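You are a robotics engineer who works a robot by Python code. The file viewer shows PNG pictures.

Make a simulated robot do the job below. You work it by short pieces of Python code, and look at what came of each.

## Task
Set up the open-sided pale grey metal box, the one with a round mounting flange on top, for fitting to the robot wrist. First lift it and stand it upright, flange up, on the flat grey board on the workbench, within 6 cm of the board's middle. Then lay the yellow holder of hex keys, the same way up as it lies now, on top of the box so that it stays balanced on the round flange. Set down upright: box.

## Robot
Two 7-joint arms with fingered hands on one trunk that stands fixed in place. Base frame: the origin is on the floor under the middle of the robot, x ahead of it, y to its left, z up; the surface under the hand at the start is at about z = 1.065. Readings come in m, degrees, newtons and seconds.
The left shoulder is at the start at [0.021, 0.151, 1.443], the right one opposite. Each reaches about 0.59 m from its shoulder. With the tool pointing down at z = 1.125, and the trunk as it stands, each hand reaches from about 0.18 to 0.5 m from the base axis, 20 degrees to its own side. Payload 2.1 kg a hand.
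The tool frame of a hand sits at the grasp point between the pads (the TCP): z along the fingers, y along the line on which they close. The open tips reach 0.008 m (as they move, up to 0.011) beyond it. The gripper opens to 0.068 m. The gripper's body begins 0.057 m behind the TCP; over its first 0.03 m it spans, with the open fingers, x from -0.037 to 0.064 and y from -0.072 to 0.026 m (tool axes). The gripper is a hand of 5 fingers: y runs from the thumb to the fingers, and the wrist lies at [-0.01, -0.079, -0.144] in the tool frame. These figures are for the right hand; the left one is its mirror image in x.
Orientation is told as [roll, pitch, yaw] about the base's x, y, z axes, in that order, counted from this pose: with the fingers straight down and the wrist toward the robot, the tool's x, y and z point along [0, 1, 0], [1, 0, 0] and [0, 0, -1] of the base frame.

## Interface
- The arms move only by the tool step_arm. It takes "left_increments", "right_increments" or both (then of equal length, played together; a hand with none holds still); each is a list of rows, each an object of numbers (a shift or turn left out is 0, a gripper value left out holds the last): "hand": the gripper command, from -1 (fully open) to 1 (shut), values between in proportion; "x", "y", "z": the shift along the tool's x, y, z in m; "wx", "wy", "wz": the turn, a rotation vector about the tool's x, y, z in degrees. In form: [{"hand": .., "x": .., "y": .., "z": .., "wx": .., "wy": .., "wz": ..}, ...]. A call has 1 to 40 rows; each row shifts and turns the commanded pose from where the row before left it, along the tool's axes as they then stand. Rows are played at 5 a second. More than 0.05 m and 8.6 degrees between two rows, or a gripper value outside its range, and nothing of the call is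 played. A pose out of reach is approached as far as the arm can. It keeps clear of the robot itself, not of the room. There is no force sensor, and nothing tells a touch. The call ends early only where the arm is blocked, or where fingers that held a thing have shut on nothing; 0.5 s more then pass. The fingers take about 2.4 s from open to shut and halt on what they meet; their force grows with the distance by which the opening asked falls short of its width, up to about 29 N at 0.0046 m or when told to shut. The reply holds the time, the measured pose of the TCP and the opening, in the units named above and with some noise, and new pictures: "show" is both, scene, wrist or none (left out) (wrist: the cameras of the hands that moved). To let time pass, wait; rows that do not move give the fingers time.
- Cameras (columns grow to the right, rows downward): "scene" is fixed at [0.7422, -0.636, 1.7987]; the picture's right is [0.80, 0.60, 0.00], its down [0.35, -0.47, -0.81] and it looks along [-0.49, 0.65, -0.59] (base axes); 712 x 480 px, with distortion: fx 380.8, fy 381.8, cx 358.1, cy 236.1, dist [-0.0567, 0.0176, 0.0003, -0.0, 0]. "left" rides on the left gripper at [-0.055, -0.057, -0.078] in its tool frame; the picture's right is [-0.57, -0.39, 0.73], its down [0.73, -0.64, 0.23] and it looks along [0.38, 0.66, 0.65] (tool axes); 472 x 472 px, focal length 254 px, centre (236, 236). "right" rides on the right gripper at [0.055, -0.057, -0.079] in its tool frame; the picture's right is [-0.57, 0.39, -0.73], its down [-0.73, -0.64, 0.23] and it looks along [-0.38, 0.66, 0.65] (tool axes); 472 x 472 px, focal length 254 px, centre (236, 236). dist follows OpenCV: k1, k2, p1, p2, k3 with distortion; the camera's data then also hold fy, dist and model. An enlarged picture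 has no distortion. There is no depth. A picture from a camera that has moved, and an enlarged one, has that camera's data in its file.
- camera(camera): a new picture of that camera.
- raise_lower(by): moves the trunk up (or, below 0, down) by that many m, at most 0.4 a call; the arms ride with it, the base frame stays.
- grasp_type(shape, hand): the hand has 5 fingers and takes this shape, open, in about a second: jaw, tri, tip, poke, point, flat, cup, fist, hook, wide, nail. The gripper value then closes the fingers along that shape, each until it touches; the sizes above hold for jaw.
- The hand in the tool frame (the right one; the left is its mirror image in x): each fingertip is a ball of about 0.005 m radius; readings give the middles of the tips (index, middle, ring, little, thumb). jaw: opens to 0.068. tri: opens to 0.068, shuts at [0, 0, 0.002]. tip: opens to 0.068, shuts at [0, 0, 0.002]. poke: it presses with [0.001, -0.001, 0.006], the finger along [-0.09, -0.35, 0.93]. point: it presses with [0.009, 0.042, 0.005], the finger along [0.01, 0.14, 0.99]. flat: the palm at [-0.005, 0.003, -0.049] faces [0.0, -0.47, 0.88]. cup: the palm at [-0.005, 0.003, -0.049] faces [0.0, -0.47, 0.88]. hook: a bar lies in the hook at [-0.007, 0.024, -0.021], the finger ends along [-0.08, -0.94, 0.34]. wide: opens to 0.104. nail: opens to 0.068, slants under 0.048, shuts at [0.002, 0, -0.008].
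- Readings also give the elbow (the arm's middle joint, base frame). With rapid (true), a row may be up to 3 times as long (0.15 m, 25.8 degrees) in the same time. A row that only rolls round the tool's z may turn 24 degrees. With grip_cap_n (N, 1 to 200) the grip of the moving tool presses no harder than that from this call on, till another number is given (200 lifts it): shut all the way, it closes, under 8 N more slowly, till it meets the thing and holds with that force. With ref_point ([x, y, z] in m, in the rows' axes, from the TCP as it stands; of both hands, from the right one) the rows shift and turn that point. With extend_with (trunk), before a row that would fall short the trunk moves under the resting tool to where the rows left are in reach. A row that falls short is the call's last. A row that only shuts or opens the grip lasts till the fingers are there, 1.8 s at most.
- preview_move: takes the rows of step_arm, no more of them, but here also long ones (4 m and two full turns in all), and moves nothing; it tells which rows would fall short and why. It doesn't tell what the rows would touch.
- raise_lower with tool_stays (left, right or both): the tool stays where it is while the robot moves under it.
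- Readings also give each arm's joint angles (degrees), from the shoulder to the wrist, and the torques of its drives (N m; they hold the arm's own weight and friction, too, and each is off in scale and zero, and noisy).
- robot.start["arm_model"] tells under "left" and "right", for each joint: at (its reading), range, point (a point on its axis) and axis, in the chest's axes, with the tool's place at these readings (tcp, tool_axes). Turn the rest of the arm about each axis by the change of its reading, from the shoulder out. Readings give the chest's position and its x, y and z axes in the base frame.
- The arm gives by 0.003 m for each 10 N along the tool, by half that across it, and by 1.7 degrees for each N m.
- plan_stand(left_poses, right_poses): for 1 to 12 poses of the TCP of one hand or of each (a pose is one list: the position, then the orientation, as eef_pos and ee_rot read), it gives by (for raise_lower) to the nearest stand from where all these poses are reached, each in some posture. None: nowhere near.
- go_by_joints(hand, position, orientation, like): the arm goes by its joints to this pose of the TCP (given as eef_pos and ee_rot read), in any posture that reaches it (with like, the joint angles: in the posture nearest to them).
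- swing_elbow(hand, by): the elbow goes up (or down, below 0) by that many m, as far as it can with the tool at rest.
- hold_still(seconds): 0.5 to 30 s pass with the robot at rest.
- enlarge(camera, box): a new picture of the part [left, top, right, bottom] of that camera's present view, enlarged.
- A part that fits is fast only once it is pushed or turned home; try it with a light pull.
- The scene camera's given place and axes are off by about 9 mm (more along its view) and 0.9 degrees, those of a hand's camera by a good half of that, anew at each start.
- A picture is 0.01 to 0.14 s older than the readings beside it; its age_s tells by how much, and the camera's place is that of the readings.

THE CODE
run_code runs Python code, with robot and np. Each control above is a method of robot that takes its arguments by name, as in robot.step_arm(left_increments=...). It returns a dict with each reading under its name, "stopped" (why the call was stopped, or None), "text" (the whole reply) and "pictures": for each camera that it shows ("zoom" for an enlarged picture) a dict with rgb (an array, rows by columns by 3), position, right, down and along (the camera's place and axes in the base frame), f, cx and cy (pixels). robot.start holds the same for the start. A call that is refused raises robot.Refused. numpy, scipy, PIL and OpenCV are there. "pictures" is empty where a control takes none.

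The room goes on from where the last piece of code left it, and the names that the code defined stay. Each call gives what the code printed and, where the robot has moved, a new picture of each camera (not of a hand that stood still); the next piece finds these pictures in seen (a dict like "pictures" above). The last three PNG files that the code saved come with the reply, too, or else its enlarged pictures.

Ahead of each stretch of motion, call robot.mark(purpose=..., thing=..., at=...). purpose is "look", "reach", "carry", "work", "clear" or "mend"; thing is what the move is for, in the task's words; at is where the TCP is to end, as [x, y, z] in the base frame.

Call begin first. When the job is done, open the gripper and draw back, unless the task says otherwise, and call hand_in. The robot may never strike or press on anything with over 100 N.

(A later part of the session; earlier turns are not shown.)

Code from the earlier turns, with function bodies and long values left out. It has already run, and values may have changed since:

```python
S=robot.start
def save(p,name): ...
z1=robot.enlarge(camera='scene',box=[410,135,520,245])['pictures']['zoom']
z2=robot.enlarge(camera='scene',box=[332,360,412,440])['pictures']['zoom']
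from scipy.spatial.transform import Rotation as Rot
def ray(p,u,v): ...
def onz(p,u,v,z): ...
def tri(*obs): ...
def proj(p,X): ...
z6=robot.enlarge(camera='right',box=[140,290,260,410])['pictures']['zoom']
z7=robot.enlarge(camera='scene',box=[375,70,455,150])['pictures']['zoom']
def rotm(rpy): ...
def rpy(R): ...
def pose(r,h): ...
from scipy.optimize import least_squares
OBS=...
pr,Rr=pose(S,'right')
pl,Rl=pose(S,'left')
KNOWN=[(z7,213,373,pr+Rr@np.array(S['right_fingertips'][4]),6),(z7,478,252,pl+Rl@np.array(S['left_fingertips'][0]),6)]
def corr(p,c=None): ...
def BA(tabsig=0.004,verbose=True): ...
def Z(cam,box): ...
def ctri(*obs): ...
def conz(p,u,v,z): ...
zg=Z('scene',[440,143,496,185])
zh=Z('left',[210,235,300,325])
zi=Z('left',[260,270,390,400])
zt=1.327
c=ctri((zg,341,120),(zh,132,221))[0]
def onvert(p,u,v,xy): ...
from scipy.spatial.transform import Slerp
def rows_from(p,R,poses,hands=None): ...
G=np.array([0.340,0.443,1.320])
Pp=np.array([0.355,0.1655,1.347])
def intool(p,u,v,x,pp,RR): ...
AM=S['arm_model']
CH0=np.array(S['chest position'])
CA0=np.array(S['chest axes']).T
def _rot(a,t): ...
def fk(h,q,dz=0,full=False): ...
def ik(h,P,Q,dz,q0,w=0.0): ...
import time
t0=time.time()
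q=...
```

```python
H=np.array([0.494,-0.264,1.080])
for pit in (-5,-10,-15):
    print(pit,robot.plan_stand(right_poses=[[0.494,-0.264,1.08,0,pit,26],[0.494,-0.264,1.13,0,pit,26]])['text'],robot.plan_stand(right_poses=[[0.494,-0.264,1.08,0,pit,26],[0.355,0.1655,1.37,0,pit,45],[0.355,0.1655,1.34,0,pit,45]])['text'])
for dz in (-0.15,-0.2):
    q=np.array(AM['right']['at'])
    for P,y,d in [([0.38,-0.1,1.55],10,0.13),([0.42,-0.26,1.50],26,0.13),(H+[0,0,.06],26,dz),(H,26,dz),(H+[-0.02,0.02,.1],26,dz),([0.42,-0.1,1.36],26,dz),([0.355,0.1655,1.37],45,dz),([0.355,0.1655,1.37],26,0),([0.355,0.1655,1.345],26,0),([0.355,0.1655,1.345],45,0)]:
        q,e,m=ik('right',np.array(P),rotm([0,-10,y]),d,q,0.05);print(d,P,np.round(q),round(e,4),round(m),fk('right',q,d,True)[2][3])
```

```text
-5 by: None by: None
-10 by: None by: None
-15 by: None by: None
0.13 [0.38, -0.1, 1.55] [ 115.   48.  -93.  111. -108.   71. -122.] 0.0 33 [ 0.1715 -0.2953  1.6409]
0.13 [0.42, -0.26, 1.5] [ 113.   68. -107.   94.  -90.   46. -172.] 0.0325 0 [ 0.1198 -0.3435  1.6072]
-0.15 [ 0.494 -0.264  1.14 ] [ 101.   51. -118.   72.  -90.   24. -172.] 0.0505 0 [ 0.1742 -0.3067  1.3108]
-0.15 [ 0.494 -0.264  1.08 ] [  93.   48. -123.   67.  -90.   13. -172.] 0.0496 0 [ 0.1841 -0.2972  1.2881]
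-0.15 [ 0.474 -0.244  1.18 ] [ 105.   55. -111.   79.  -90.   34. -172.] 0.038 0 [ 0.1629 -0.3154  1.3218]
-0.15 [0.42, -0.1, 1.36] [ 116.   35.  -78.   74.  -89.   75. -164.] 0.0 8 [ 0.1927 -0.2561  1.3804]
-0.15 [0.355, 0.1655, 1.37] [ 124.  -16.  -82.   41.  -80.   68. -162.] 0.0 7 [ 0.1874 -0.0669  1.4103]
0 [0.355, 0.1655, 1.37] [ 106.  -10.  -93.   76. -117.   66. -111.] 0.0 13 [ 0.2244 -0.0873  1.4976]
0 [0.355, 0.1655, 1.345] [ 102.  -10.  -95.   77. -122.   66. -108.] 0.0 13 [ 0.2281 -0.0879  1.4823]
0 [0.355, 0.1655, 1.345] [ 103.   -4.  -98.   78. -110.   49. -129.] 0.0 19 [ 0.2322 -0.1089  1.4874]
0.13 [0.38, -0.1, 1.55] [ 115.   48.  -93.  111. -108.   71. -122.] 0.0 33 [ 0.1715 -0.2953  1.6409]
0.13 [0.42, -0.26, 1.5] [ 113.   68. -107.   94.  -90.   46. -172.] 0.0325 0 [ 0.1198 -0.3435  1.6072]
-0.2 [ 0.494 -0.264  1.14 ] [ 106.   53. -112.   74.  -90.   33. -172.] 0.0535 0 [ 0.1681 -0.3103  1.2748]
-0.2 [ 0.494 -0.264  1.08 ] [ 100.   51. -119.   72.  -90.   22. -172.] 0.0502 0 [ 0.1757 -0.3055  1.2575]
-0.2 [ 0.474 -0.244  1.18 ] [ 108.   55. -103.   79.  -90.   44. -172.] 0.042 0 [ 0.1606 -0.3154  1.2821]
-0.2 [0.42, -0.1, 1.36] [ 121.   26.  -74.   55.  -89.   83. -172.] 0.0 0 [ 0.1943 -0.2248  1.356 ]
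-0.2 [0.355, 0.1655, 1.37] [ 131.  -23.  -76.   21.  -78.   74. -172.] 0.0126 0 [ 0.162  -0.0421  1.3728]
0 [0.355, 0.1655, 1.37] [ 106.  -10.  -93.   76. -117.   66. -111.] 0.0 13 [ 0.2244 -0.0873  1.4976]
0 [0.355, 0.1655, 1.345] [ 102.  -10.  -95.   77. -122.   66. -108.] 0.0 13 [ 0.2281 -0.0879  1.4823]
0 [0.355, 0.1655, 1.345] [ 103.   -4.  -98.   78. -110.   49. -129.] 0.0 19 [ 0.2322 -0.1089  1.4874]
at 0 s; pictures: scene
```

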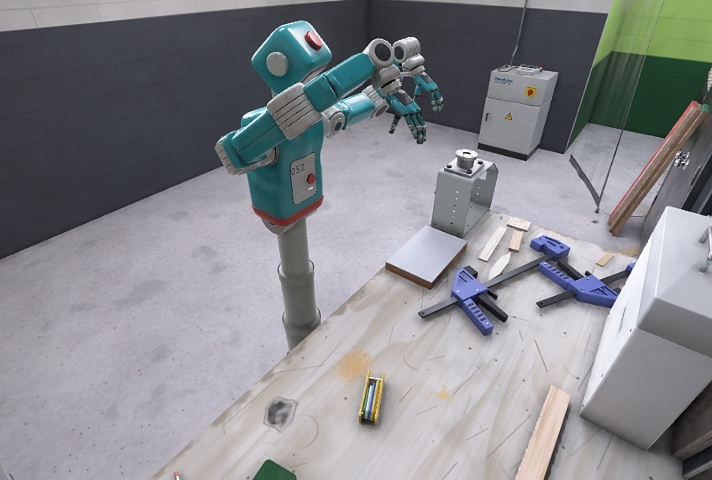

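```python
rng=np.random.default_rng(0)
def allik(h,P,Q,dz,n=12):
    lo,hi=np.array(AM[h]['range']).T;out=[]
    for i in range(n):
        q,e,m=ik(h,np.array(P),Q,dz,rng.uniform(lo,hi),0.05)
        if not any(np.abs(q-o[0]).max()<12 for o in out): out.append((q,e,m))
    return sorted(out,key=lambda o:(round(o[1],3),-o[2]))
for pit in (0,-10,-20):
  for dz in (-0.1,-0.2):
    for q,e,m in allik('right',H,rotm([0,pit,26]),dz)[:3]: print(pit,dz,np.round(q),round(e,4),round(m),fk('right',q,dz,True)[2][3])
for ps in ([0.494,-0.264,1.08,0,-10,26],[0.494,-0.264,1.08,0,-20,26],[0.494,-0.264,1.08,0,-30,26],[0.494,-0.264,1.08,-15,-10,26],[0.494,-0.264,1.08,0,0,-30],[0.45,-0.2,1.08,0,0,26]):
    print(ps,robot.plan_stand(right_poses=[ps])['text'])
```

```text
0 -0.1 [ 69.  25. -55.  14.  90. -48. -54.] 0.0236 12 [ 0.2183 -0.2253  1.2828]
0 -0.1 [ 66.  21.  -6.  14.  45. -53. -57.] 0.0236 12 [ 0.2183 -0.2253  1.2827]
0 -0.1 [  67.   24.  -33.   14. -111.   50.  126.] 0.0237 12 [ 0.2183 -0.2253  1.2828]
0 -0.2 [ 81.  24. -21.  14.  51. -66. -49.] 0.0103 12 [ 0.2257 -0.2292  1.2327]
0 -0.2 [  82.   26.  -45.   14. -106.   63.  133.] 0.0104 12 [ 0.2257 -0.2292  1.2327]
0 -0.2 [  91.   27. -119.   14.  -34.   56.  129.] 0.0104 12 [ 0.2257 -0.2292  1.2328]
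-10 -0.1 [ 64.  25. -25.  14.  77. -47. -66.] 0.0152 12 [ 0.2126 -0.2324  1.2744]
-10 -0.1 [ 67.  28. -58.  14. 109. -43. -66.] 0.0152 12 [ 0.2126 -0.2325  1.2744]
-10 -0.1 [ 65.  26. -38.  14. -91.  45. 115.] 0.0152 12 [ 0.2126 -0.2325  1.2744]
-10 -0.2 [ 84.  35. -87.  24. 123. -50. -51.] 0.0 22 [ 0.2134 -0.2546  1.2249]
-10 -0.2 [ 85.  12.  89.  24. -41. -67. -73.] 0.0 22 [ 0.2282 -0.2203  1.2238]
-10 -0.2 [ 86.  35. -97.  24. -47.  49. 127.] 0.0 22 [ 0.2139 -0.254   1.2276]
-20 -0.1 [ 62.  19.  42.  14.  30. -51. -84.] 0.0105 12 [ 0.206  -0.2382  1.2641]
-20 -0.1 [ 60.  26. -15.  14.  85. -45. -79.] 0.0105 12 [ 0.206  -0.2383  1.2641]
-20 -0.1 [  71.   29. -125.   14. -160.  -39.  -93.] 0.0105 4 [ 0.206  -0.2381  1.2641]
-20 -0.2 [ 60.  33. -17.  42.  72. -58. -48.] 0.0 40 [ 0.1947 -0.2638  1.1715]
-20 -0.2 [ 76.  45. -74.  42. -61.  41. 129.] 0.0 40 [ 0.1888 -0.2871  1.2067]
-20 -0.2 [  86.   45. -100.   42.  -35.   35.  121.] 0.0 40 [ 0.1912 -0.2878  1.2247]
[0.494, -0.264, 1.08, 0, -10, 26] by: None
[0.494, -0.264, 1.08, 0, -20, 26] by: -0.3
[0.494, -0.264, 1.08, 0, -30, 26] by: -0.3
[0.494, -0.264, 1.08, -15, -10, 26] by: -0.2
[0.494, -0.264, 1.08, 0, 0, -30] by: -0.2
[0.45, -0.2, 1.08, 0, 0, 26] by: -0.2
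at 0 s; pictures: scene
```

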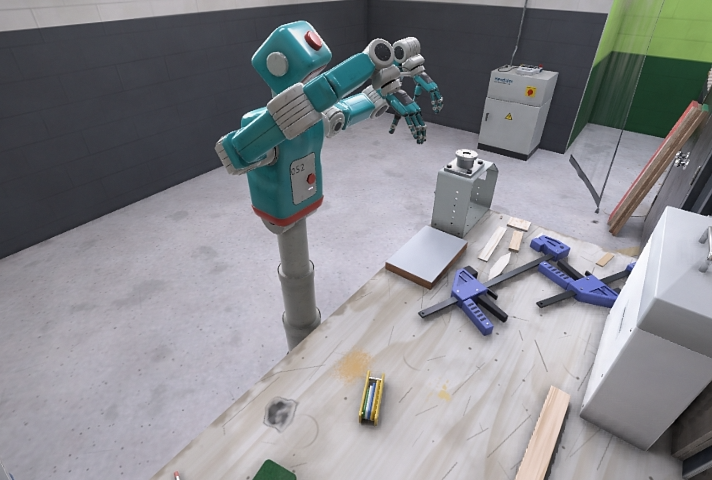

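```python
q=np.array([70,40,-50,45,90,-55,-45.])
QH=rotm([-15,-8,26])
for P,y,d in [([0.41,-0.26,1.52],26,0.15),(H+[-0.01,0.01,.06],26,-0.2),(H,26,-0.2),(H+[-0.02,0.02,.06],26,-0.2),([0.43,-0.1,1.38],30,0.05),([0.355,0.1655,1.38],40,0.05),([0.355,0.1655,1.345],40,0.05),([0.355,0.1655,1.345],60,0.05),([0.355,0.1655,1.345],90,0.05)]:
    q,e,m=ik('right',np.array(P),rotm([-15,-8,y]),d,q,0.1);print(d,P,np.round(q),round(e,4),round(m),fk('right',q,d,True)[2][3])
```

```text
0.15 [0.41, -0.26, 1.52] [ 70.  64. -48.  95.  70. -69.  -4.] 0.0 46 [ 0.1321 -0.3383  1.5702]
-0.2 [ 0.484 -0.254  1.14 ] [ 76.  45. -54.  64.  67. -61. -18.] 0.0 54 [ 0.1881 -0.2902  1.2165]
-0.2 [ 0.494 -0.264  1.08 ] [ 70.  42. -55.  54.  69. -50. -25.] 0.0 52 [ 0.1909 -0.2806  1.1945]
-0.2 [ 0.474 -0.244  1.14 ] [ 74.  48. -54.  71.  65. -62. -12.] 0.0 53 [ 0.1813 -0.2973  1.2132]
0.05 [0.43, -0.1, 1.38] [ 84.  42. -78.  99.  53. -65.  27.] 0.0 45 [ 0.1996 -0.2773  1.4795]
0.05 [0.355, 0.1655, 1.38] [ 94. -13. -90.  75.  50. -71.  51.] 0.0 10 [ 0.2277 -0.0768  1.5069]
0.05 [0.355, 0.1655, 1.345] [ 86. -13. -90.  75.  41. -71.  51.] 0.0 10 [ 0.2274 -0.0768  1.4767]
0.05 [0.355, 0.1655, 1.345] [ 85.  -6. -89.  78.  50. -56.  30.] 0.0 17 [ 0.2349 -0.1035  1.4747]
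0.05 [0.355, 0.1655, 1.345] [ 85.  -3. -87.  68.  87. -44. -25.] 0.0 20 [ 0.237  -0.1148  1.4746]
at 0 s; pictures: none, as the robot has not moved
```

```python
def brief(r,hs=('left','right')):
    print('t',r['time'],'stopped',r['stopped'],'chest',r.get('chest position'))
    for h in hs: print(h,r[h+'_eef_pos'],r[h+'_ee_rot'],'gap',r[h+'_finger_gap'],'q',r[h+'_joint angles'],'tq',r[h+'_joint torques'])
robot.mark(purpose='reach',thing='metal box',at=[0.340,0.443,1.323])
r=robot.raise_lower(by=0.15,tool_stays='left');brief(r)
robot.mark(purpose='reach',thing='yellow holder of hex keys',at=[0.41,-0.26,1.52])
r=robot.go_by_joints(hand='right',position=[0.41,-0.26,1.52],orientation=[-15,-8,26],like=[70,64,-48,95,70,-69,-4]);print(r['text'])
pl,Rl=pose(r,'left')
Q=rotm([0,0,90])
way=[(G+[0,0,.06],Q),(G,Q),(G+[0,0,.05],Q),((G+Pp)/2+[0,0,.04],Q),(Pp+[0,0,.025],Q),(Pp,Q),(Pp+[0,0,.06],Q)]
print(robot.preview_move(left_increments=rows_from(pl,Rl,way))['text'])
```

```text
t 2.7 stopped None chest [0.0039, 0.0042, 1.5913]
left [0.2284, 0.3475, 1.4629] [-0.1, 0.2, 0.0] gap 0.0675 q [-26.0, 54.1, 59.1, 124.7, 72.5, -92.0, 2.7] tq [1.1, 4.83, 2.02, 0.74, 0.02, 0.11, 0.07]
right [0.3415, 0.0586, 1.6461] [-0.1, 0.2, -0.2] gap 0.0676 q [124.9, 2.8, -82.7, 73.8, -94.1, 96.3, -109.1] tq [5.26, 0.59, 1.26, -0.82, -0.14, 0.0, -0.02]
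time: 6.0
left_eef_pos: [0.2287, 0.3472, 1.4654]
left_ee_rot: [-0.1, 0.1, 0.0]
left_finger_gap: 0.0675
left_shape: jaw
left_fingertips: [[-0.004, 0.0377, 0.0019], [0.0076, 0.0393, 0.003], [0.0177, 0.0395, 0.0], [0.0287, 0.0367, -0.0122], [0.0006, -0.0396, 0.0012]]
left_joint angles: [-26.0, 54.2, 59.2, 124.3, 72.7, -92.0, 2.4]
left_joint torques: [0.21, 3.87, 1.92, 0.86, -0.04, 0.2, 0.02]
left_elbow: [-0.0181, 0.3418, 1.4873]
right_eef_pos: [0.4121, -0.2591, 1.5197]
right_ee_rot: [-15.0, -8.0, 26.0]
right_finger_gap: 0.068
right_shape: jaw
right_fingertips: [[0.0042, 0.0375, 0.0019], [-0.0063, 0.0387, 0.0037], [-0.0179, 0.0384, -0.0001], [-0.0285, 0.0385, -0.0128], [-0.0004, -0.0398, 0.0012]]
right_joint angles: [68.6, 64.0, -46.5, 95.9, 69.1, -69.1, -3.8]
right_joint torques: [4.74, 0.86, 1.52, 0.54, -0.16, 0.29, -0.01]
right_elbow: [0.131, -0.3398, 1.5685]
trunk travel left (down, up): [-0.832, 0.072]
chest position: [0.0049, 0.0007, 1.5927]
chest axes: [[1.0, 0.0, -0.0029], [0.0, 1.0, -0.0003], [0.0029, 0.0003, 1.0]]
every row is in reach
left fingertips at the last pose, as now bent (base frame): [[0.357, 0.203, 1.405], [0.346, 0.204, 1.404], [0.335, 0.204, 1.407], [0.325, 0.202, 1.419], [0.353, 0.126, 1.406]]
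at 6 s; pictures: scene, right
```

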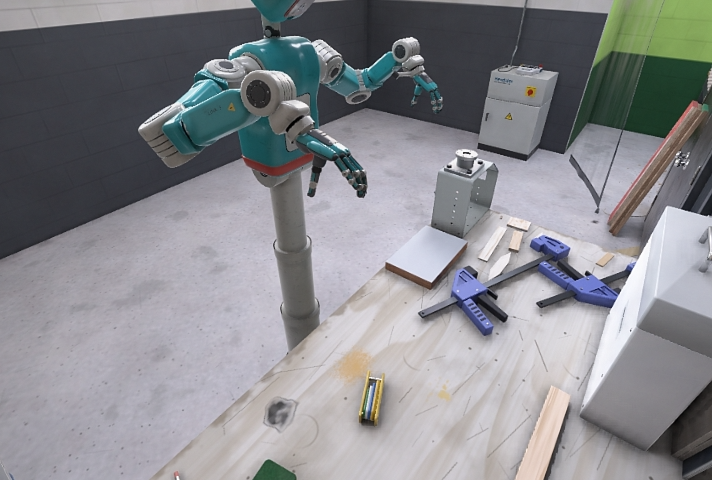

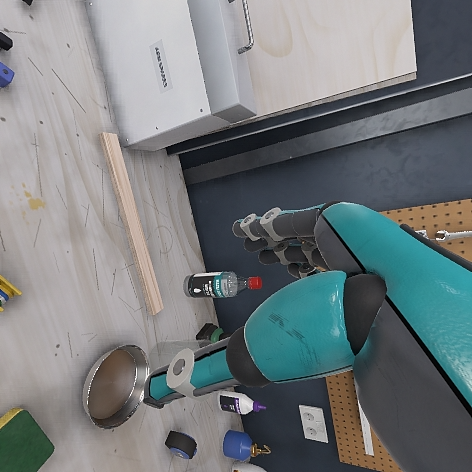

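```python
from scipy.interpolate import PchipInterpolator
def path(p,R,way,v=0.03,w=7.5,ease=True,nmin=2):
    P=np.array([p]+[np.array(q,float) for q,_ in way]);Rs=Rot.from_matrix([R]+[Q for _,Q in way])
    seg=np.maximum(np.linalg.norm(np.diff(P,axis=0),axis=1)/v,np.degrees((Rs[:-1].inv()*Rs[1:]).magnitude())/w)+1e-6
    s=np.r_[0,np.cumsum(seg)];f=PchipInterpolator(s,P);sl=Slerp(s,Rs)
    n=max(nmin,int(np.ceil(s[-1]+(1 if ease else 0))))
    wt=np.ones(n)
    if ease and n>2: wt[0]=wt[-1]=0.5
    t=np.minimum(np.cumsum(wt)/wt.sum()*s[-1],s[-1])
    return [(f(x),sl(x).as_matrix()) for x in t]
def move(h,way,v=0.03,w=7.5,hand=None,show='none',start=None,preview=False,**kw):
    global r
    p,R=pose(r,h) if start is None else start
    ps=path(p,R,way,v,w)
    rows=rows_from(p,R,ps,[hand]*len(ps))
    if preview: print(len(rows),robot.preview_move(**{h+'_increments':rows})['text']);return
    a={h+'_increments':rows};a.update(kw)
    if show!='none': a['show']=show
    r=robot.step_arm(**a);brief(r,(h,))
    if r['stopped']: print(r['text'])
    return r
R1=seen['right'];R1['cam']='right';r1=r
zr1=Z('scene',[295,135,385,205])
robot.mark(purpose='reach',thing='metal box',at=[0.340,0.443,1.323])
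r=robot.grasp_type(shape='wide',hand='left');print(r['left_fingertips'],r['left_finger_gap'])
QL=rotm([0,0,90])
move('left',[([0.325,0.43,1.405],rotm([0,0,70])),([0.345,0.443,1.355],QL)],w=8)
print(r['left_fingertips'])
y1=Z('scene',[435,115,505,185]);y2=Z('left',[100,170,400,470])
```

```text
[[-0.0047, 0.0552, -0.0066], [0.0074, 0.0562, -0.0094], [0.0186, 0.0549, -0.0111], [0.03, 0.0491, -0.0216], [0.0012, -0.0557, -0.0102]] 0.0949
t 11.1 stopped None chest [0.0052, -0.0005, 1.5921]
left [0.3436, 0.4416, 1.3554] [-0.2, -0.2, 90.0] gap 0.1038 q [40.0, 51.4, -23.7, 63.2, 17.5, -89.5, 81.0] tq [4.42, 3.95, 1.4, 1.15, -0.26, 0.08, -0.01]
[[-0.0036, 0.0555, -0.0101], [0.0074, 0.0562, -0.0094], [0.0177, 0.058, -0.0116], [0.0301, 0.0516, -0.0261], [0.0001, -0.0562, -0.0101]]
at 11 s; pictures: scene, left, 048_zoom.png, 051_zoom.png, 052_zoom.png
```

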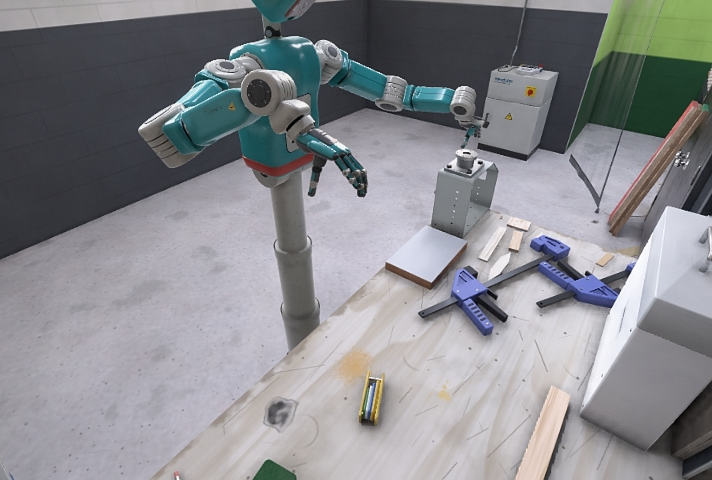

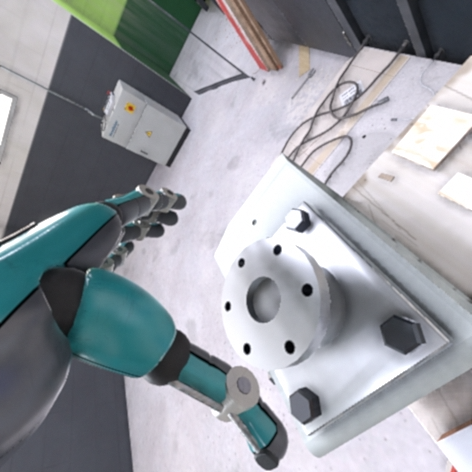

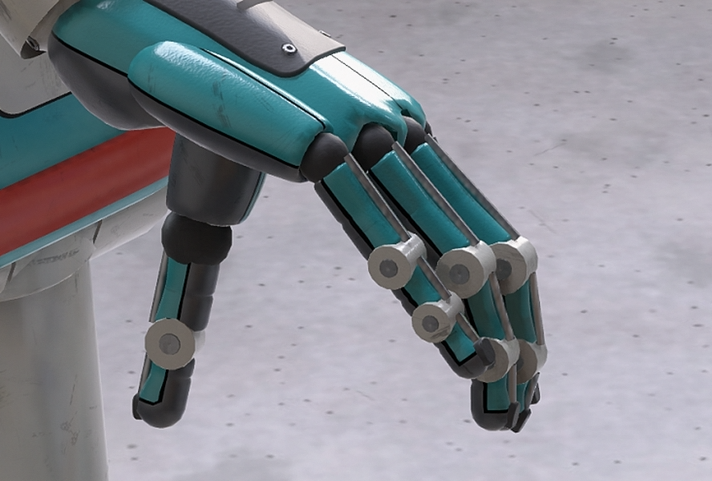

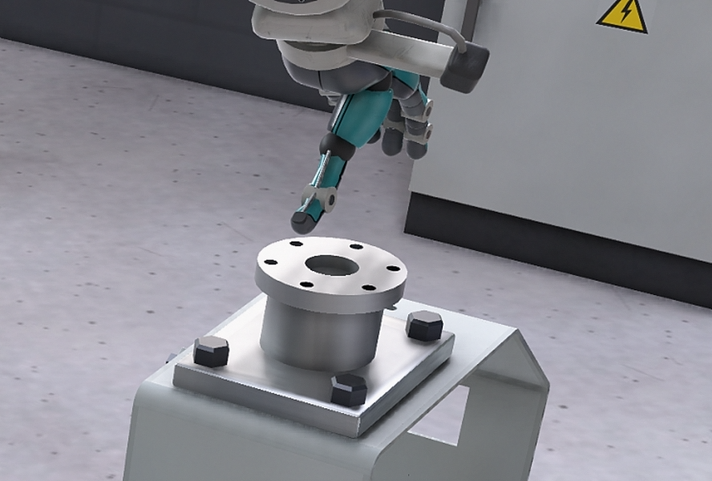

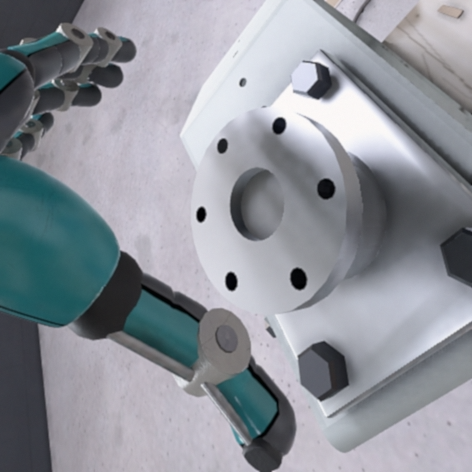

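```python
pl2,Rl2=pose(r,'left');T=pl2+np.array(r['left_fingertips'])@Rl2.T
print(proj(corr(y1),T),proj(corr(y2),T))
for u,v in [(279,125),(326,188),(298,278),(231,281),(201,214),(222,146)]: print(conz(y2,u,v,1.327))
hs=[(443,125),(402,157),(298,152),(239,115),(281,84),(381,89)]
hl=[(64,188),(125,111),(198,140),(208,259),(138,339),(68,296)]
hy=[(279,125),(326,188),(298,278),(231,281),(201,214),(222,146)]
for i in range(6): OBS['h%d'%i]=[(zg,*hs[i]),(zh,*hl[i]),(y2,*hy[i])]
KNOWN+=[(y1,303,222,T[4],2.5),(y1,416,149,T[0],2.5),(y1,393,146,T[1],2.5),(y2,126,50,T[0],3),(y2,113,76,T[1],3),(y2,90,95,T[2],3)]
p_,R_=pose(r1,'right');T_=p_+np.array(r1['right_fingertips'])@R_.T
print(proj(corr(zr1),T_))
KNOWN+=[(zr1,160,404,T_[4],5),(zr1,493,410,T_[2],5)]
X=BA(verbose=False)
hh=np.array([X['h%d'%i] for i in range(6)]);print(hh,hh.mean(0))
print(proj(corr(y1),T),proj(corr(y2),T),proj(corr(zr1),T_))
for n in ('base','b_nr','b_fl','b_fr'): print(n,X[n])
```

```text
[[411.1548 149.7465]
 [388.597  145.5456]
 [369.7778 134.9178]
 [343.9142 102.3302]
 [299.0796 223.6753]] [[129.2792  43.4904]
 [115.9132  66.7385]
 [ 96.7173  83.3362]
 [ 46.9376 109.9861]
 [281.2409 405.4205]]
[0.3588 0.453  1.327 ]
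[0.3589 0.4258 1.327 ]
[0.3352 0.4123 1.327 ]
[0.3117 0.4258 1.327 ]
[0.3118 0.4529 1.327 ]
[0.3351 0.4664 1.327 ]
[[503.5271 392.7931]
 [499.002  412.5366]
 [483.8937 407.7323]
 [467.593  357.7344]
 [153.1974 404.1856]]
scene [-0.0039  0.0032  0.0107] [ 0.6076 -0.3199 -0.2768]
left [ 0.0086 -0.0006 -0.0058] [-0.0302  0.1721  0.1708]
right [0.0047 0.0003 0.0018] [ 0.0683  0.3983 -0.0522]
table 1.0650863190777435 board 1.091734605219427 cost 19.720223553868646
[[0.363  0.4523 1.328 ]
 [0.3631 0.4253 1.328 ]
 [0.3398 0.4118 1.3281]
 [0.3164 0.4253 1.3279]
 [0.3163 0.4524 1.3278]
 [0.3396 0.4655 1.3282]] [0.3397 0.4388 1.328 ]
[[414.8051 149.542 ]
 [392.2394 145.3861]
 [373.4023 134.8013]
 [347.4972 102.2882]
 [302.9552 223.6223]] [[123.9501  51.776 ]
 [110.8712  74.523 ]
 [ 91.9535  90.7776]
 [ 42.3336 117.6281]
 [267.4954 415.3194]] [[510.3188 393.3558]
 [505.8984 413.0556]
 [490.9    408.2722]
 [474.6652 358.3933]
 [160.6483 405.3241]]
base [0.2831 0.376  1.0677]
b_nr [0.4294 0.0996 1.0918]
b_fl [0.2787 0.3392 1.0917]
b_fr [0.4285 0.3379 1.0916]
at 11 s; pictures: none, as the robot has not moved
```

```python
QG=rotm([0,4,90]);G=np.array([0.3425,0.439,1.321])
Pp=G+[0.354-0.3397,0.219-0.4955,0.0267]
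move('left',[(G,QG),(G+[0,0,.055],QG),(Pp+[0,0,.03],QG),(Pp,QG),(Pp+[0,0,.04],QG)],preview=True)
move('left',[(G,QG)],v=0.015,hand=-0.7)
print(r['left_fingertips'])
r=robot.step_arm(left_increments=[{'hand':1}]);brief(r,('left',));print(r['left_fingertips'])
rg=r
y3=Z('scene',[435,125,505,185]);y4=Z('left',[130,150,400,420])
```

```text
16 every row is in reach
left fingertips at the last pose, as now bent (base frame): [[0.361, 0.22, 1.394], [0.35, 0.22, 1.393], [0.339, 0.221, 1.396], [0.327, 0.217, 1.41], [0.357, 0.108, 1.402]]
t 12.4 stopped None chest [0.0054, -0.0005, 1.5921]
left [0.3416, 0.4382, 1.3196] [0.1, 4.2, 90.1] gap 0.0886 q [39.2, 48.2, -23.0, 54.8, 19.0, -82.8, 79.7] tq [4.24, 4.07, 1.34, 1.53, -0.24, 0.03, 0.04]
[[-0.0046, 0.0475, -0.0037], [0.0069, 0.0491, -0.003], [0.0174, 0.0491, -0.0063], [0.0293, 0.0466, -0.0206], [-0.0002, -0.0489, -0.0041]]
t 15.3 stopped None chest [0.0062, 0.0018, 1.5914]
left [0.3429, 0.4402, 1.3197] [0.0, 4.6, 89.9] gap 0.0593 q [38.8, 48.6, -22.6, 55.7, 19.4, -83.3, 79.7] tq [4.29, 4.27, 1.52, 1.85, -0.3, -0.08, 0.01]
[[-0.005, 0.0332, 0.0016], [0.0075, 0.0329, 0.0029], [0.0189, 0.0313, 0.0001], [0.0279, 0.0286, -0.0075], [-0.0011, -0.0346, 0.0025]]
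at 15 s; pictures: scene, left, 057_zoom.png, 058_zoom.png
```

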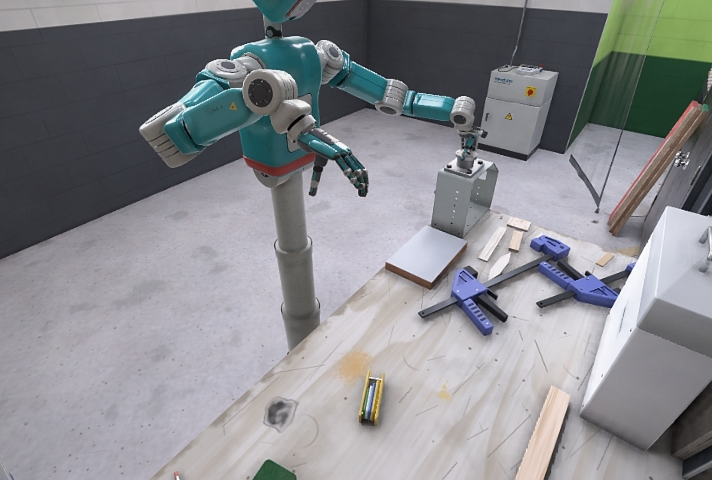

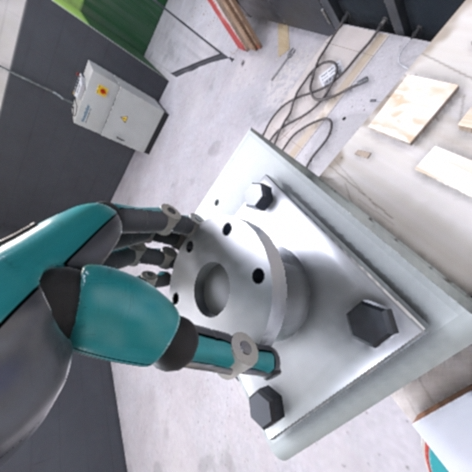

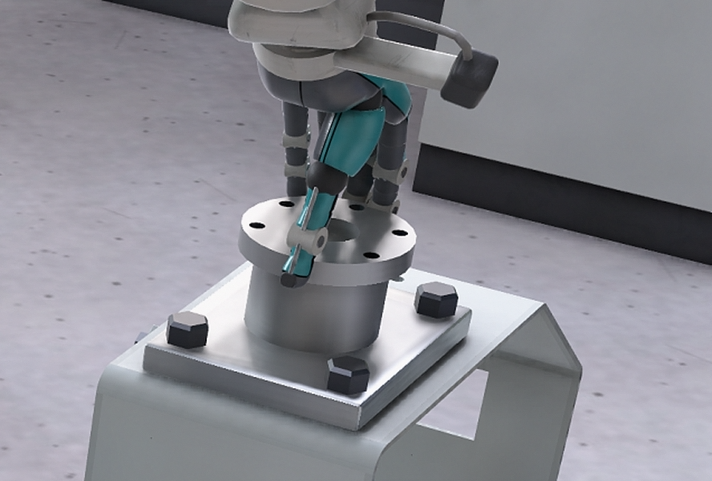

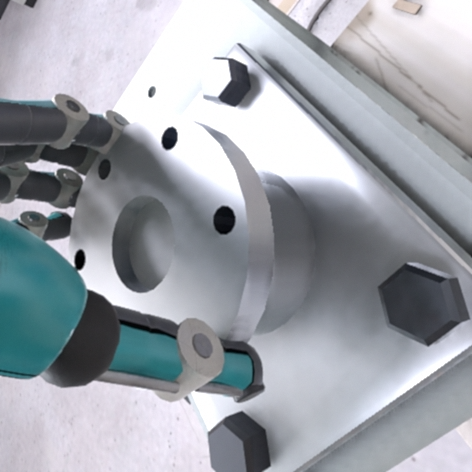

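```python
robot.mark(purpose='carry',thing='metal box',at=[float(x) for x in Pp])
move('left',[(G+[0,0,.022],QG)],v=0.006,start=(G,QG));print(r['left_fingertips'])
y5=Z('scene',[410,135,520,245]);y6=Z('left',[130,150,400,420])
```

```text
t 16.5 stopped stopped in row 5 (left hand): the held thing left the tool; the commanded pose is now the measured one chest [0.0055, -0.0021, 1.5907]
left [0.3422, 0.4354, 1.3415] [0.0, 4.1, 89.9] gap 0.0077 q [39.7, 50.1, -22.0, 59.4, 19.8, -87.4, 79.1] tq [4.63, 3.22, 1.1, 1.49, -0.19, 0.04, 0.05]
time: 16.5
left_eef_pos: [0.3422, 0.4354, 1.3415]
left_ee_rot: [0.0, 4.1, 89.9]
left_finger_gap: 0.0077
left_shape: wide
left_fingertips: [[-0.0032, -0.0058, -0.004], [0.0068, 0.0018, -0.001], [0.0184, 0.0159, -0.0011], [0.0292, 0.0096, -0.0082], [0.0011, 0.0153, -0.0114]]
left_joint angles: [39.7, 50.1, -22.0, 59.4, 19.8, -87.4, 79.1]
left_joint torques: [4.63, 3.22, 1.1, 1.49, -0.19, 0.04, 0.05]
left_elbow: [0.1337, 0.3117, 1.4932]
right_eef_pos: [0.4112, -0.2624, 1.5189]
right_ee_rot: [-14.8, -8.0, 25.9]
right_finger_gap: 0.068
right_shape: jaw
right_fingertips: [[0.0042, 0.0375, 0.0019], [-0.0063, 0.0387, 0.0037], [-0.0179, 0.0384, -0.0001], [-0.0285, 0.0385, -0.0128], [-0.0004, -0.0398, 0.0012]]
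right_joint angles: [68.7, 64.2, -46.3, 96.3, 69.3, -69.4, -3.6]
right_joint torques: [4.6, 1.09, 1.4, 0.52, -0.03, 0.28, -0.01]
right_elbow: [0.1325, -0.3409, 1.5679]
left joints allow a turn about the tool's z of: [100.0, -20.0]
trunk travel left (down, up): [-0.831, 0.073]
chest position: [0.0055, -0.0021, 1.5907]
chest axes: [[1.0, -0.0002, -0.0038], [0.0002, 1.0, 0.0008], [0.0038, -0.0008, 1.0]]
stopped in row 5 (left hand): the held thing left the tool; the commanded pose is now the measured one
[[-0.0032, -0.0058, -0.004], [0.0068, 0.0018, -0.001], [0.0184, 0.0159, -0.0011], [0.0292, 0.0096, -0.0082], [0.0011, 0.0153, -0.0114]]
at 17 s; pictures: scene, left, 061_zoom.png, 062_zoom.png
```

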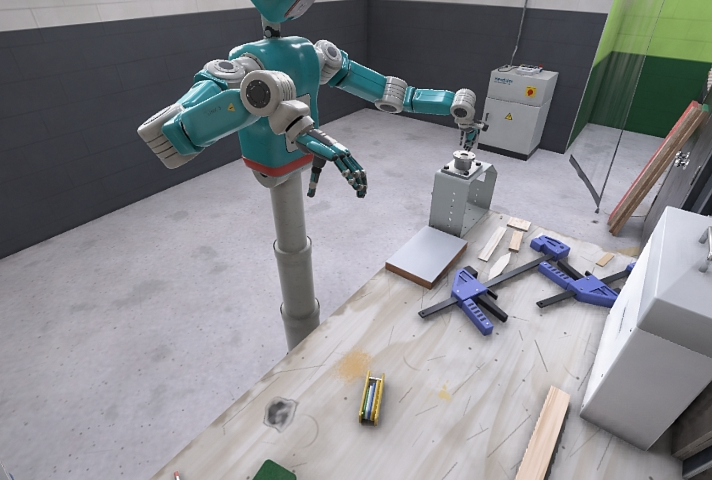

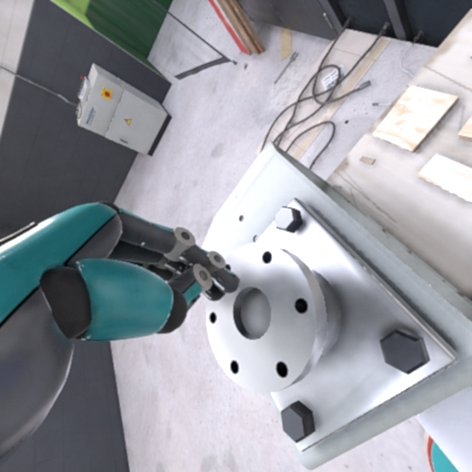

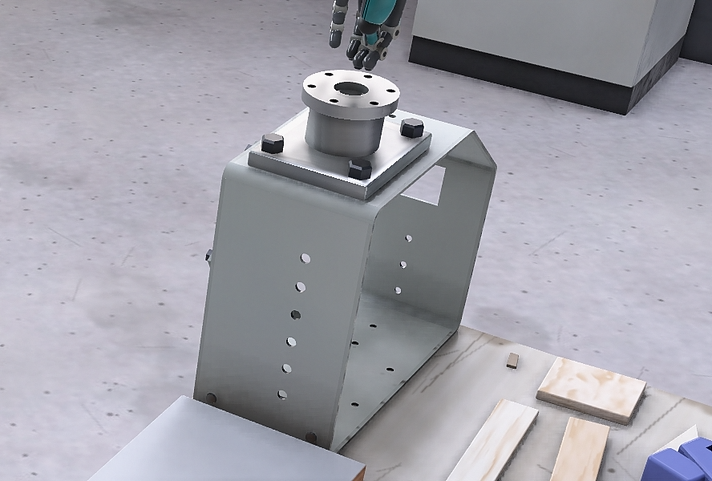

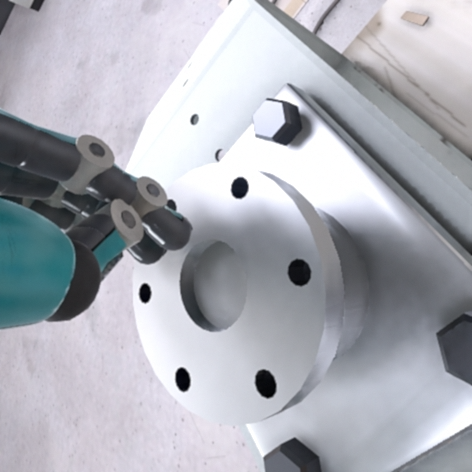

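```python
rr=robot.camera(camera='left');print(rr.get('left_fingertips'),rr['text'][:600])
for u,v in [(240,187),(299,272),(266,383),(182,379),(145,293)]: print(conz(y6,u,v,1.328))
print('scene centre',conz(y5,351,88,1.328),'before',conz(z1,362,82,1.328))
def onx(p,u,v,x):
    o,d=ray(corr(p),u,v);return o+d*(x-o[0])/d[0]
for n,u,v in [('s1 top L',117,153),('s1 top R',152,135),('s1 bot L',181,325),('s1 bot R',203,310),('s2 top L',304,90),('s2 top R',338,72),('s2 bot L',299,222),('s2 bot R',325,210),('corner',235,48),('edge',10,255),('base',452,95)]: print(n,onx(zi,u,v,0.279),onx(zi,u,v,0.283))
y7=Z('scene',[420,140,510,245]);y8=Z('scene',[455,160,505,200])
```

```text
None taken
[0.3628 0.4386 1.328 ]
[0.3621 0.4119 1.328 ]
[0.3388 0.3989 1.328 ]
[0.3155 0.4129 1.328 ]
[0.3163 0.4395 1.328 ]
scene centre [0.3376 0.4241 1.328 ] before [0.3393 0.4386 1.328 ]
s1 top L [0.279  0.4237 1.2804] [0.283  0.4286 1.2713]
s1 top R [0.279  0.4139 1.2719] [0.283  0.4185 1.2624]
s1 bot L [0.279  0.5564 1.0761] [0.283  0.5659 1.0598]
s1 bot R [0.279  0.5431 1.0716] [0.283  0.5522 1.0551]
s2 top L [0.279  0.3842 1.2104] [0.283  0.3877 1.1988]
s2 top R [0.279  0.3732 1.2011] [0.283  0.3763 1.1892]
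s2 bot L [0.279  0.4664 1.0841] [0.283  0.4727 1.0681]
s2 bot R [0.279  0.457  1.0714] [0.283  0.463  1.0549]
corner [0.279  0.3723 1.276 ] [0.283  0.3754 1.2667]
edge [0.279  0.48   1.2811] [0.283  0.4869 1.272 ]
base [0.279  0.3728 1.0849] [0.283  0.3759 1.0689]
at 17 s; pictures: 065_zoom.png, 066_zoom.png
```

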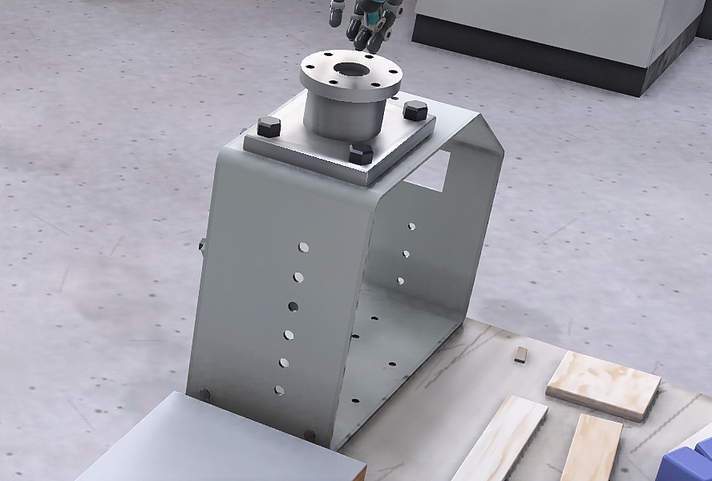

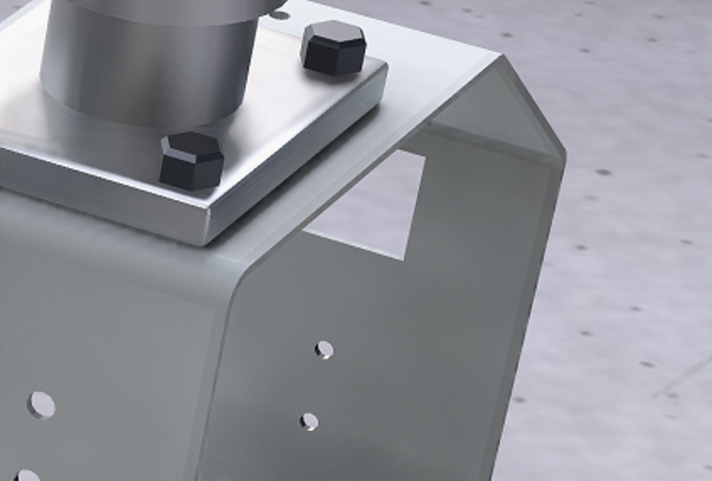

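```python
U=np.array([0,0.88,0.47]);U/=np.linalg.norm(U);N=np.array([0,-U[2],U[1]]);V=np.cross(N,U)
PALM=np.array([0.005,0.003,-0.049])
B=np.array([U,V,N])  # tool -> palm frame
def palm_pose(pp,yaw=0,pitch=0,roll=0):
    Q=Rot.from_euler('xyz',[roll,pitch,yaw],degrees=True).as_matrix()@B
    return np.array(pp,float)-Q@PALM,Q
print(V,rpy(palm_pose([0,0,0])[1]))
for dz in (-0.1,-0.03):
  for yaw in (0,):
    for q,e,m in allik('left',*palm_pose([0.323,0.472,1.272],yaw),dz,n=20)[:5]:
        print(dz,yaw,np.round(q),round(e,4),round(m),fk('left',q,dz,True)[2][3])
        for pp in ([0.19,0.475,1.26],[0.323,0.472,1.272],[0.323,0.472,1.33],[0.33,0.34,1.33],[0.337,0.209,1.33],[0.337,0.209,1.29],[0.2,0.215,1.285]):
            q,e,m=ik('left',*palm_pose(pp,yaw),dz,q,0.1);print('     ',pp,np.round(q),round(e,4),round(m),fk('left',q,dz,True)[2][3])
```

```text
[-1.  0.  0.] [180.      28.1063   0.    ]
-0.1 0 [ 24.  35.  51.  64. -70.  56. -88.] 0.0 58 [0.1033 0.294  1.1976]
      [0.19, 0.475, 1.26] [-11.  32.  70.  84. -50.  60. -82.] 0.0 55 [-0.0035  0.2868  1.1717]
      [0.323, 0.472, 1.272] [ 19.  39.  45.  64. -59.  51. -91.] 0.0 62 [0.0894 0.3028 1.1992]
      [0.323, 0.472, 1.33] [ 20.  45.  43.  72. -64.  44. -76.] 0.0 68 [0.0873 0.3174 1.2153]
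      [0.33, 0.34, 1.33] [   2.   36.   30.  114. -107.   16.  -29.] 0.0 30 [0.0473 0.2911 1.1755]
      [0.337, 0.209, 1.33] [  15.   -7.   20.  133. -144.   38.  -34.] 0.0 11 [0.0987 0.1318 1.1387]
      [0.337, 0.209, 1.29] [   6.   -4.   18.  129. -133.   26.  -42.] 0.0 15 [0.0652 0.1426 1.1283]
      [0.2, 0.215, 1.285] [-24. -13.  36. 144. -69.  34. -89.] 0.0347 0 [-0.0502  0.1171  1.1382]
-0.1 0 [  42.   86.  -72.   64. -106.  -58.   26.] 0.0 57 [0.0538 0.3675 1.3181]
      [0.19, 0.475, 1.26] [  47.  107. -105.   84.  -97.  -85.   23.] 0.0 30 [-0.0147  0.3673  1.367 ]
      [0.323, 0.472, 1.272] [  49.   86.  -79.   64. -105.  -59.   26.] 0.0 56 [0.0546 0.3675 1.3194]
      [0.323, 0.472, 1.33] [  34.   93.  -54.   72. -108.  -49.   29.] 0.0 54 [0.0372 0.3708 1.3453]
      [0.33, 0.34, 1.33] [ 33.  98. -54. 114. -70. -50. -23.] 0.0 30 [0.0274 0.3707 1.3603]
      [0.337, 0.209, 1.33] [ 25.  68. -34. 133. -45. -53. -81.] 0.0 11 [0.0786 0.349  1.2659]
      [0.337, 0.209, 1.29] [ 18.  66. -37. 129. -59. -53. -73.] 0.0 15 [0.0725 0.344  1.2504]
      [0.2, 0.215, 1.285] [ -3.  93. -56. 144. -91. -89. -52.] 0.0347 0 [0.0343 0.3709 1.3344]
-0.1 0 [  56.   86.  -88.   64. -104.  -60.   26.] 0.0 55 [0.0555 0.3675 1.3209]
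      [0.19, 0.475, 1.26] [  47.  107. -105.   84.  -97.  -85.   23.] 0.0 30 [-0.0147  0.3673  1.367 ]
      [0.323, 0.472, 1.272] [  49.   86.  -79.   64. -105.  -59.   26.] 0.0 56 [0.0546 0.3675 1.3194]
      [0.323, 0.472, 1.33] [  34.   93.  -54.   72. -108.  -49.   29.] 0.0 54 [0.0372 0.3708 1.3453]
      [0.33, 0.34, 1.33] [ 33.  98. -54. 114. -70. -50. -23.] 0.0 30 [0.0274 0.3707 1.3603]
      [0.337, 0.209, 1.33] [ 25.  68. -34. 133. -45. -53. -81.] 0.0 11 [0.0786 0.3491 1.2659]
      [0.337, 0.209, 1.29] [ 18.  65. -37. 129. -59. -53. -73.] 0.0 15 [0.0724 0.344  1.2503]
      [0.2, 0.215, 1.285] [ -3.  93. -56. 144. -91. -89. -52.] 0.0347 0 [0.0343 0.3709 1.3344]
-0.1 0 [   2.   56.   22.   64.   -4.   39. -118.] 0.0 54 [0.0481 0.3388 1.2315]
      [0.19, 0.475, 1.26] [-23.  36.  64.  84. -31.  52. -93.] 0.0 43 [-0.0334  0.2987  1.1893]
      [0.323, 0.472, 1.272] [ 12.  46.  36.  64. -39.  44. -99.] 0.0 62 [0.0691 0.3178 1.2079]
      [0.323, 0.472, 1.33] [ 13.  51.  36.  72. -48.  37. -83.] 0.0 70 [0.068  0.3305 1.2246]
      [0.33, 0.34, 1.33] [-13.  56.  25. 114. -64.  -9. -57.] 0.0 30 [0.0179 0.3383 1.2273]
      [0.337, 0.209, 1.33] [ 13.  56. -16. 133. -41. -43. -94.] 0.0 11 [0.0717 0.3294 1.2245]
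      [0.337, 0.209, 1.29] [  8.  57. -23. 129. -58. -45. -80.] 0.0 15 [0.0618 0.3297 1.2212]
      [0.2, 0.215, 1.285] [ -40.   16.   22.  144. -162.  -14.    8.] 0.0346 0 [-0.0951  0.2204  1.1697]
-0.1 0 [   9.   83.  -32.   64. -114.  -54.   28.] 0.0 50 [0.0482 0.3667 1.307 ]
      [0.19, 0.475, 1.26] [  47.  107. -105.   84.  -97.  -85.   23.] 0.0 30 [-0.014   0.3674  1.3674]
      [0.323, 0.472, 1.272] [  49.   86.  -79.   64. -105.  -59.   26.] 0.0 56 [0.0546 0.3675 1.3194]
      [0.323, 0.472, 1.33] [  34.   93.  -54.   72. -108.  -49.   29.] 0.0 54 [0.0372 0.3708 1.3453]
      [0.33, 0.34, 1.33] [ 33.  98. -54. 114. -70. -50. -23.] 0.0 30 [0.0274 0.3707 1.3604]
      [0.337, 0.209, 1.33] [ 25.  68. -34. 133. -45. -53. -81.] 0.0 11 [0.0786 0.3491 1.2659]
      [0.337, 0.209, 1.29] [ 19.  66. -37. 129. -59. -53. -73.] 0.0 15 [0.0725 0.344  1.2505]
      [0.2, 0.215, 1.285] [ -3.  93. -56. 144. -91. -89. -52.] 0.0347 0 [0.0343 0.3709 1.3344]
-0.03 0 [  20.   40.   39.   42.  -42.   60. -113.] 0.0 40 [0.093  0.3042 1.2726]
      [0.19, 0.475, 1.26] [ -9.  30.  65.  67. -43.  69. -99.] 0.0 46 [0.0024 0.2806 1.2363]
      [0.323, 0.472, 1.272] [  24.   37.   47.   42.  -53.   63. -110.] 0.0 40 [0.1008 0.2987 1.2708]
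      [0.323, 0.472, 1.33] [ 21.  37.  48.  61. -62.  54. -92.] 0.0 59 [0.0956 0.2973 1.2667]
      [0.33, 0.34, 1.33] [ -1.  24.  31. 106. -64.  20. -83.] 0.0 38 [0.039  0.2529 1.2191]
      [0.337, 0.209, 1.33] [  -0.    0.   15.  124. -121.   15.  -52.] 0.0 20 [0.0433 0.1591 1.1948]
      [0.337, 0.209, 1.29] [ -6.  28.  -6. 116. -98. -20. -60.] 0.0 28 [0.0244 0.2533 1.2185]
      [0.2, 0.215, 1.285] [ -46.   69.  -17.  140. -100.  -73.  -54.] 0.0 4 [-0.0224  0.3536  1.3382]
-0.03 0 [  17.   44.   29.   42.  -27.   58. -118.] 0.0 40 [0.0849 0.3114 1.2767]
      [0.19, 0.475, 1.26] [ -12.   31.   63.   67.  -38.   67. -102.] 0.0 48 [-0.0045  0.2837  1.2395]
      [0.323, 0.472, 1.272] [  22.   38.   44.   42.  -49.   62. -111.] 0.0 40 [0.098  0.3005 1.2713]
      [0.323, 0.472, 1.33] [ 20.  38.  46.  61. -59.  53. -93.] 0.0 59 [0.0918 0.2997 1.2673]
      [0.33, 0.34, 1.33] [ -1.  25.  30. 106. -62.  19. -85.] 0.0 38 [0.0373 0.2555 1.2203]
      [0.337, 0.209, 1.33] [  -0.    0.   15.  124. -121.   15.  -52.] 0.0 20 [0.0433 0.1591 1.1948]
      [0.337, 0.209, 1.29] [ -6.  28.  -6. 116. -98. -20. -60.] 0.0 28 [0.0244 0.2533 1.2185]
      [0.2, 0.215, 1.285] [ -47.   68.  -15.  140. -101.  -72.  -54.] 0.0 4 [-0.0256  0.3523  1.3366]
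-0.03 0 [  45.   70.  -89.   42. -100.  -72.   30.] 0.0 40 [0.089  0.3487 1.3439]
      [0.19, 0.475, 1.26] [-25.  89. -49.  67. -87. -99.  23.] 0.0 16 [0.0259 0.3696 1.3854]
      [0.323, 0.472, 1.272] [  30.   69.  -62.   42. -115.  -67.   32.] 0.0 40 [0.0807 0.3475 1.3336]
      [0.323, 0.472, 1.33] [  44.   84.  -77.   61. -105.  -61.   26.] 0.0 54 [0.0588 0.3659 1.3823]
      [0.33, 0.34, 1.33] [ 25.  88. -57. 106. -81. -59. -20.] 0.0 38 [0.0445 0.3693 1.3938]
      [0.337, 0.209, 1.33] [ 28.  68. -56. 124. -66. -61. -63.] 0.0 20 [0.0812 0.3458 1.3298]
      [0.337, 0.209, 1.29] [ 22.  62. -55. 116. -77. -61. -57.] 0.0 28 [0.0776 0.3354 1.307 ]
      [0.2, 0.215, 1.285] [-27.  79. -40. 140. -97. -84. -56.] 0.0 4 [0.0115 0.3629 1.3535]
-0.03 0 [  29.   69.  -59.   42. -116.  -67.   32.] 0.0 40 [0.0799 0.3473 1.3323]
      [0.19, 0.475, 1.26] [-25.  89. -49.  67. -87. -99.  23.] 0.0 16 [0.0259 0.3696 1.3854]
      [0.323, 0.472, 1.272] [  31.   69.  -63.   42. -114.  -67.   32.] 0.0 40 [0.081  0.3476 1.3342]
      [0.323, 0.472, 1.33] [  46.   84.  -79.   61. -105.  -61.   26.] 0.0 54 [0.0591 0.3659 1.3828]
      [0.33, 0.34, 1.33] [ 25.  88. -58. 106. -80. -59. -20.] 0.0 38 [0.0445 0.3693 1.3939]
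      [0.337, 0.209, 1.33] [ 29.  68. -57. 124. -66. -61. -63.] 0.0 20 [0.0817 0.3461 1.3309]
      [0.337, 0.209, 1.29] [ 22.  63. -56. 116. -76. -61. -57.] 0.0 28 [0.0782 0.3357 1.3079]
      [0.2, 0.215, 1.285] [-27.  79. -40. 140. -97. -84. -56.] 0.0 4 [0.0115 0.3629 1.3535]
-0.03 0 [ 32.  33.  66.  42. 102. -72.  74.] 0.0 40 [0.1206 0.2885 1.2733]
      [0.19, 0.475, 1.26] [  5.  26.  80.  67. 114. -81.  89.] 0.0 34 [0.0414 0.2699 1.2292]
      [0.323, 0.472, 1.272] [ 33.  32.  67.  42.  99. -73.  74.] 0.0 40 [0.1225 0.2878 1.2739]
      [0.323, 0.472, 1.33] [ 33.  30.  63.  61.  95. -67.  92.] 0.0 48 [0.1275 0.2802 1.2705]
      [0.33, 0.34, 1.33] [  9.  12.  41. 105.  96. -36. 107.] 0.0 35 [0.0711 0.2115 1.2079]
      [0.337, 0.209, 1.33] [  0.  -0.  15. 124.  60. -16. 127.] 0.0 20 [0.0441 0.1563 1.1948]
      [0.337, 0.209, 1.29] [ -4.   2.  13. 116. 113. -11.  75.] 0.0 25 [0.0271 0.1646 1.194 ]
      [0.2, 0.215, 1.285] [-40. -10.  25. 140. 137. -27.  59.] 0.0 4 [-0.1017  0.1251  1.2328]
at 17 s; pictures: none, as the robot has not moved
```

```python
p0,Rc=pose(r,'left')
Pe,Qe=palm_pose([0.18,0.482,1.44])
rv=Rot.from_matrix(Qe@Rc.T).as_rotvec();print(np.degrees(np.linalg.norm(rv)),rv/np.linalg.norm(rv),Pe)
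sl=Slerp([0,1],Rot.from_matrix([Rc,Qe]))
way=[(p0+[-0.005,0,0.04],Rc),([0.30,0.46,1.44],sl(0.25).as_matrix()),([0.24,0.49,1.48],sl(0.6).as_matrix()),(Pe,Qe)]
ps=path(p0,Rc,way,0.03,8.3)
q=np.array(r['left_joint angles'])
for P,Q in ps[::2]+[ps[-1]]:
    q,e,m=ik('left',P,Q,0.148,q,0.05);J=fk('left',q,0.148,True)[2];print(P,np.round(q),round(e,4),round(m),J[3],J[5],(P+Q@[-0.055,-0.057,-0.078]))
move('left',way,w=8.3,preview=True)
```

```text
157.3987297547673 [-0.6934 -0.6922  0.2002] [0.2004 0.487  1.4846]
[0.3407 0.4354 1.3579] [ 48.  57. -39.  62.  32. -88.  85.] 0.0 27 [0.1319 0.3254 1.5152] [0.3307 0.3667 1.5071] [0.3956 0.384  1.4397]
[0.3309 0.4377 1.3997] [ 52.  69. -45.  71.  48. -88.  90.] 0.0 27 [0.1066 0.3489 1.5461] [0.3065 0.3848 1.5536] [0.3778 0.3973 1.4921]
[0.3152 0.4492 1.4241] [ 53.  83. -51.  75.  71. -75.  92.] 0.0 40 [0.0684 0.3657 1.5755] [0.2629 0.4242 1.5781] [0.3445 0.4303 1.5297]
[0.2983 0.461  1.4417] [ 54.  93. -58.  73.  94. -61.  86.] 0.0 54 [0.0361 0.3709 1.5966] [0.2177 0.4614 1.5851] [0.3069 0.4644 1.5524]
[0.2802 0.4721 1.4573] [ 85.  99. -89.  69. 113. -57.  76.] 0.0 48 [0.0109 0.3712 1.5928] [0.173  0.4932 1.5803] [0.2668 0.4966 1.5649]
[0.2613 0.483  1.4706] [ 114.  105. -110.   63.  124.  -62.   68.] 0.0 37 [-0.0059  0.3688  1.57  ] [0.1312 0.5186 1.5649] [0.226  0.5261 1.5668]
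[0.2445 0.4895 1.4788] [ 137.  112. -120.   58.  125.  -69.   67.] 0.0 27 [-0.0132  0.3618  1.5365] [0.0972 0.5324 1.5384] [0.1895 0.547  1.5564]
[0.2316 0.49   1.4814] [ 147.  120. -121.   56.  130.  -72.   67.] 0.0 23 [-0.0183  0.3512  1.5079] [0.074  0.5322 1.5028] [0.1602 0.5567 1.5344]
[0.22   0.4898 1.483 ] [ 153.  128. -121.   56.  137.  -73.   68.] 0.0 17 [-0.0215  0.338   1.4826] [0.0598 0.5234 1.466 ] [0.1372 0.5598 1.5076]
[0.21   0.4891 1.4841] [ 157.  135. -121.   59.  144.  -71.   70.] 0.0 12 [-0.0228  0.3214  1.4585] [0.0552 0.507  1.4313] [0.1215 0.5561 1.4786]
[0.2021 0.4875 1.4846] [ 160.  142. -122.   63.  153.  -67.   72.] 0.0 5 [-0.0226  0.3016  1.4365] [0.0601 0.4838 1.4015] [0.114  0.5456 1.4497]
[0.2004 0.487  1.4846] [ 160.  144. -123.   64.  156.  -66.   72.] 0.0 3 [-0.0224  0.2962  1.4314] [0.0628 0.4771 1.395 ] [0.1134 0.542  1.4427]
22 every row is in reach
left fingertips at the last pose, as now bent (base frame): [[0.202, 0.495, 1.484], [0.205, 0.484, 1.483], [0.214, 0.473, 1.477], [0.205, 0.462, 1.474], [0.208, 0.491, 1.472]]
at 17 s; pictures: scene
```

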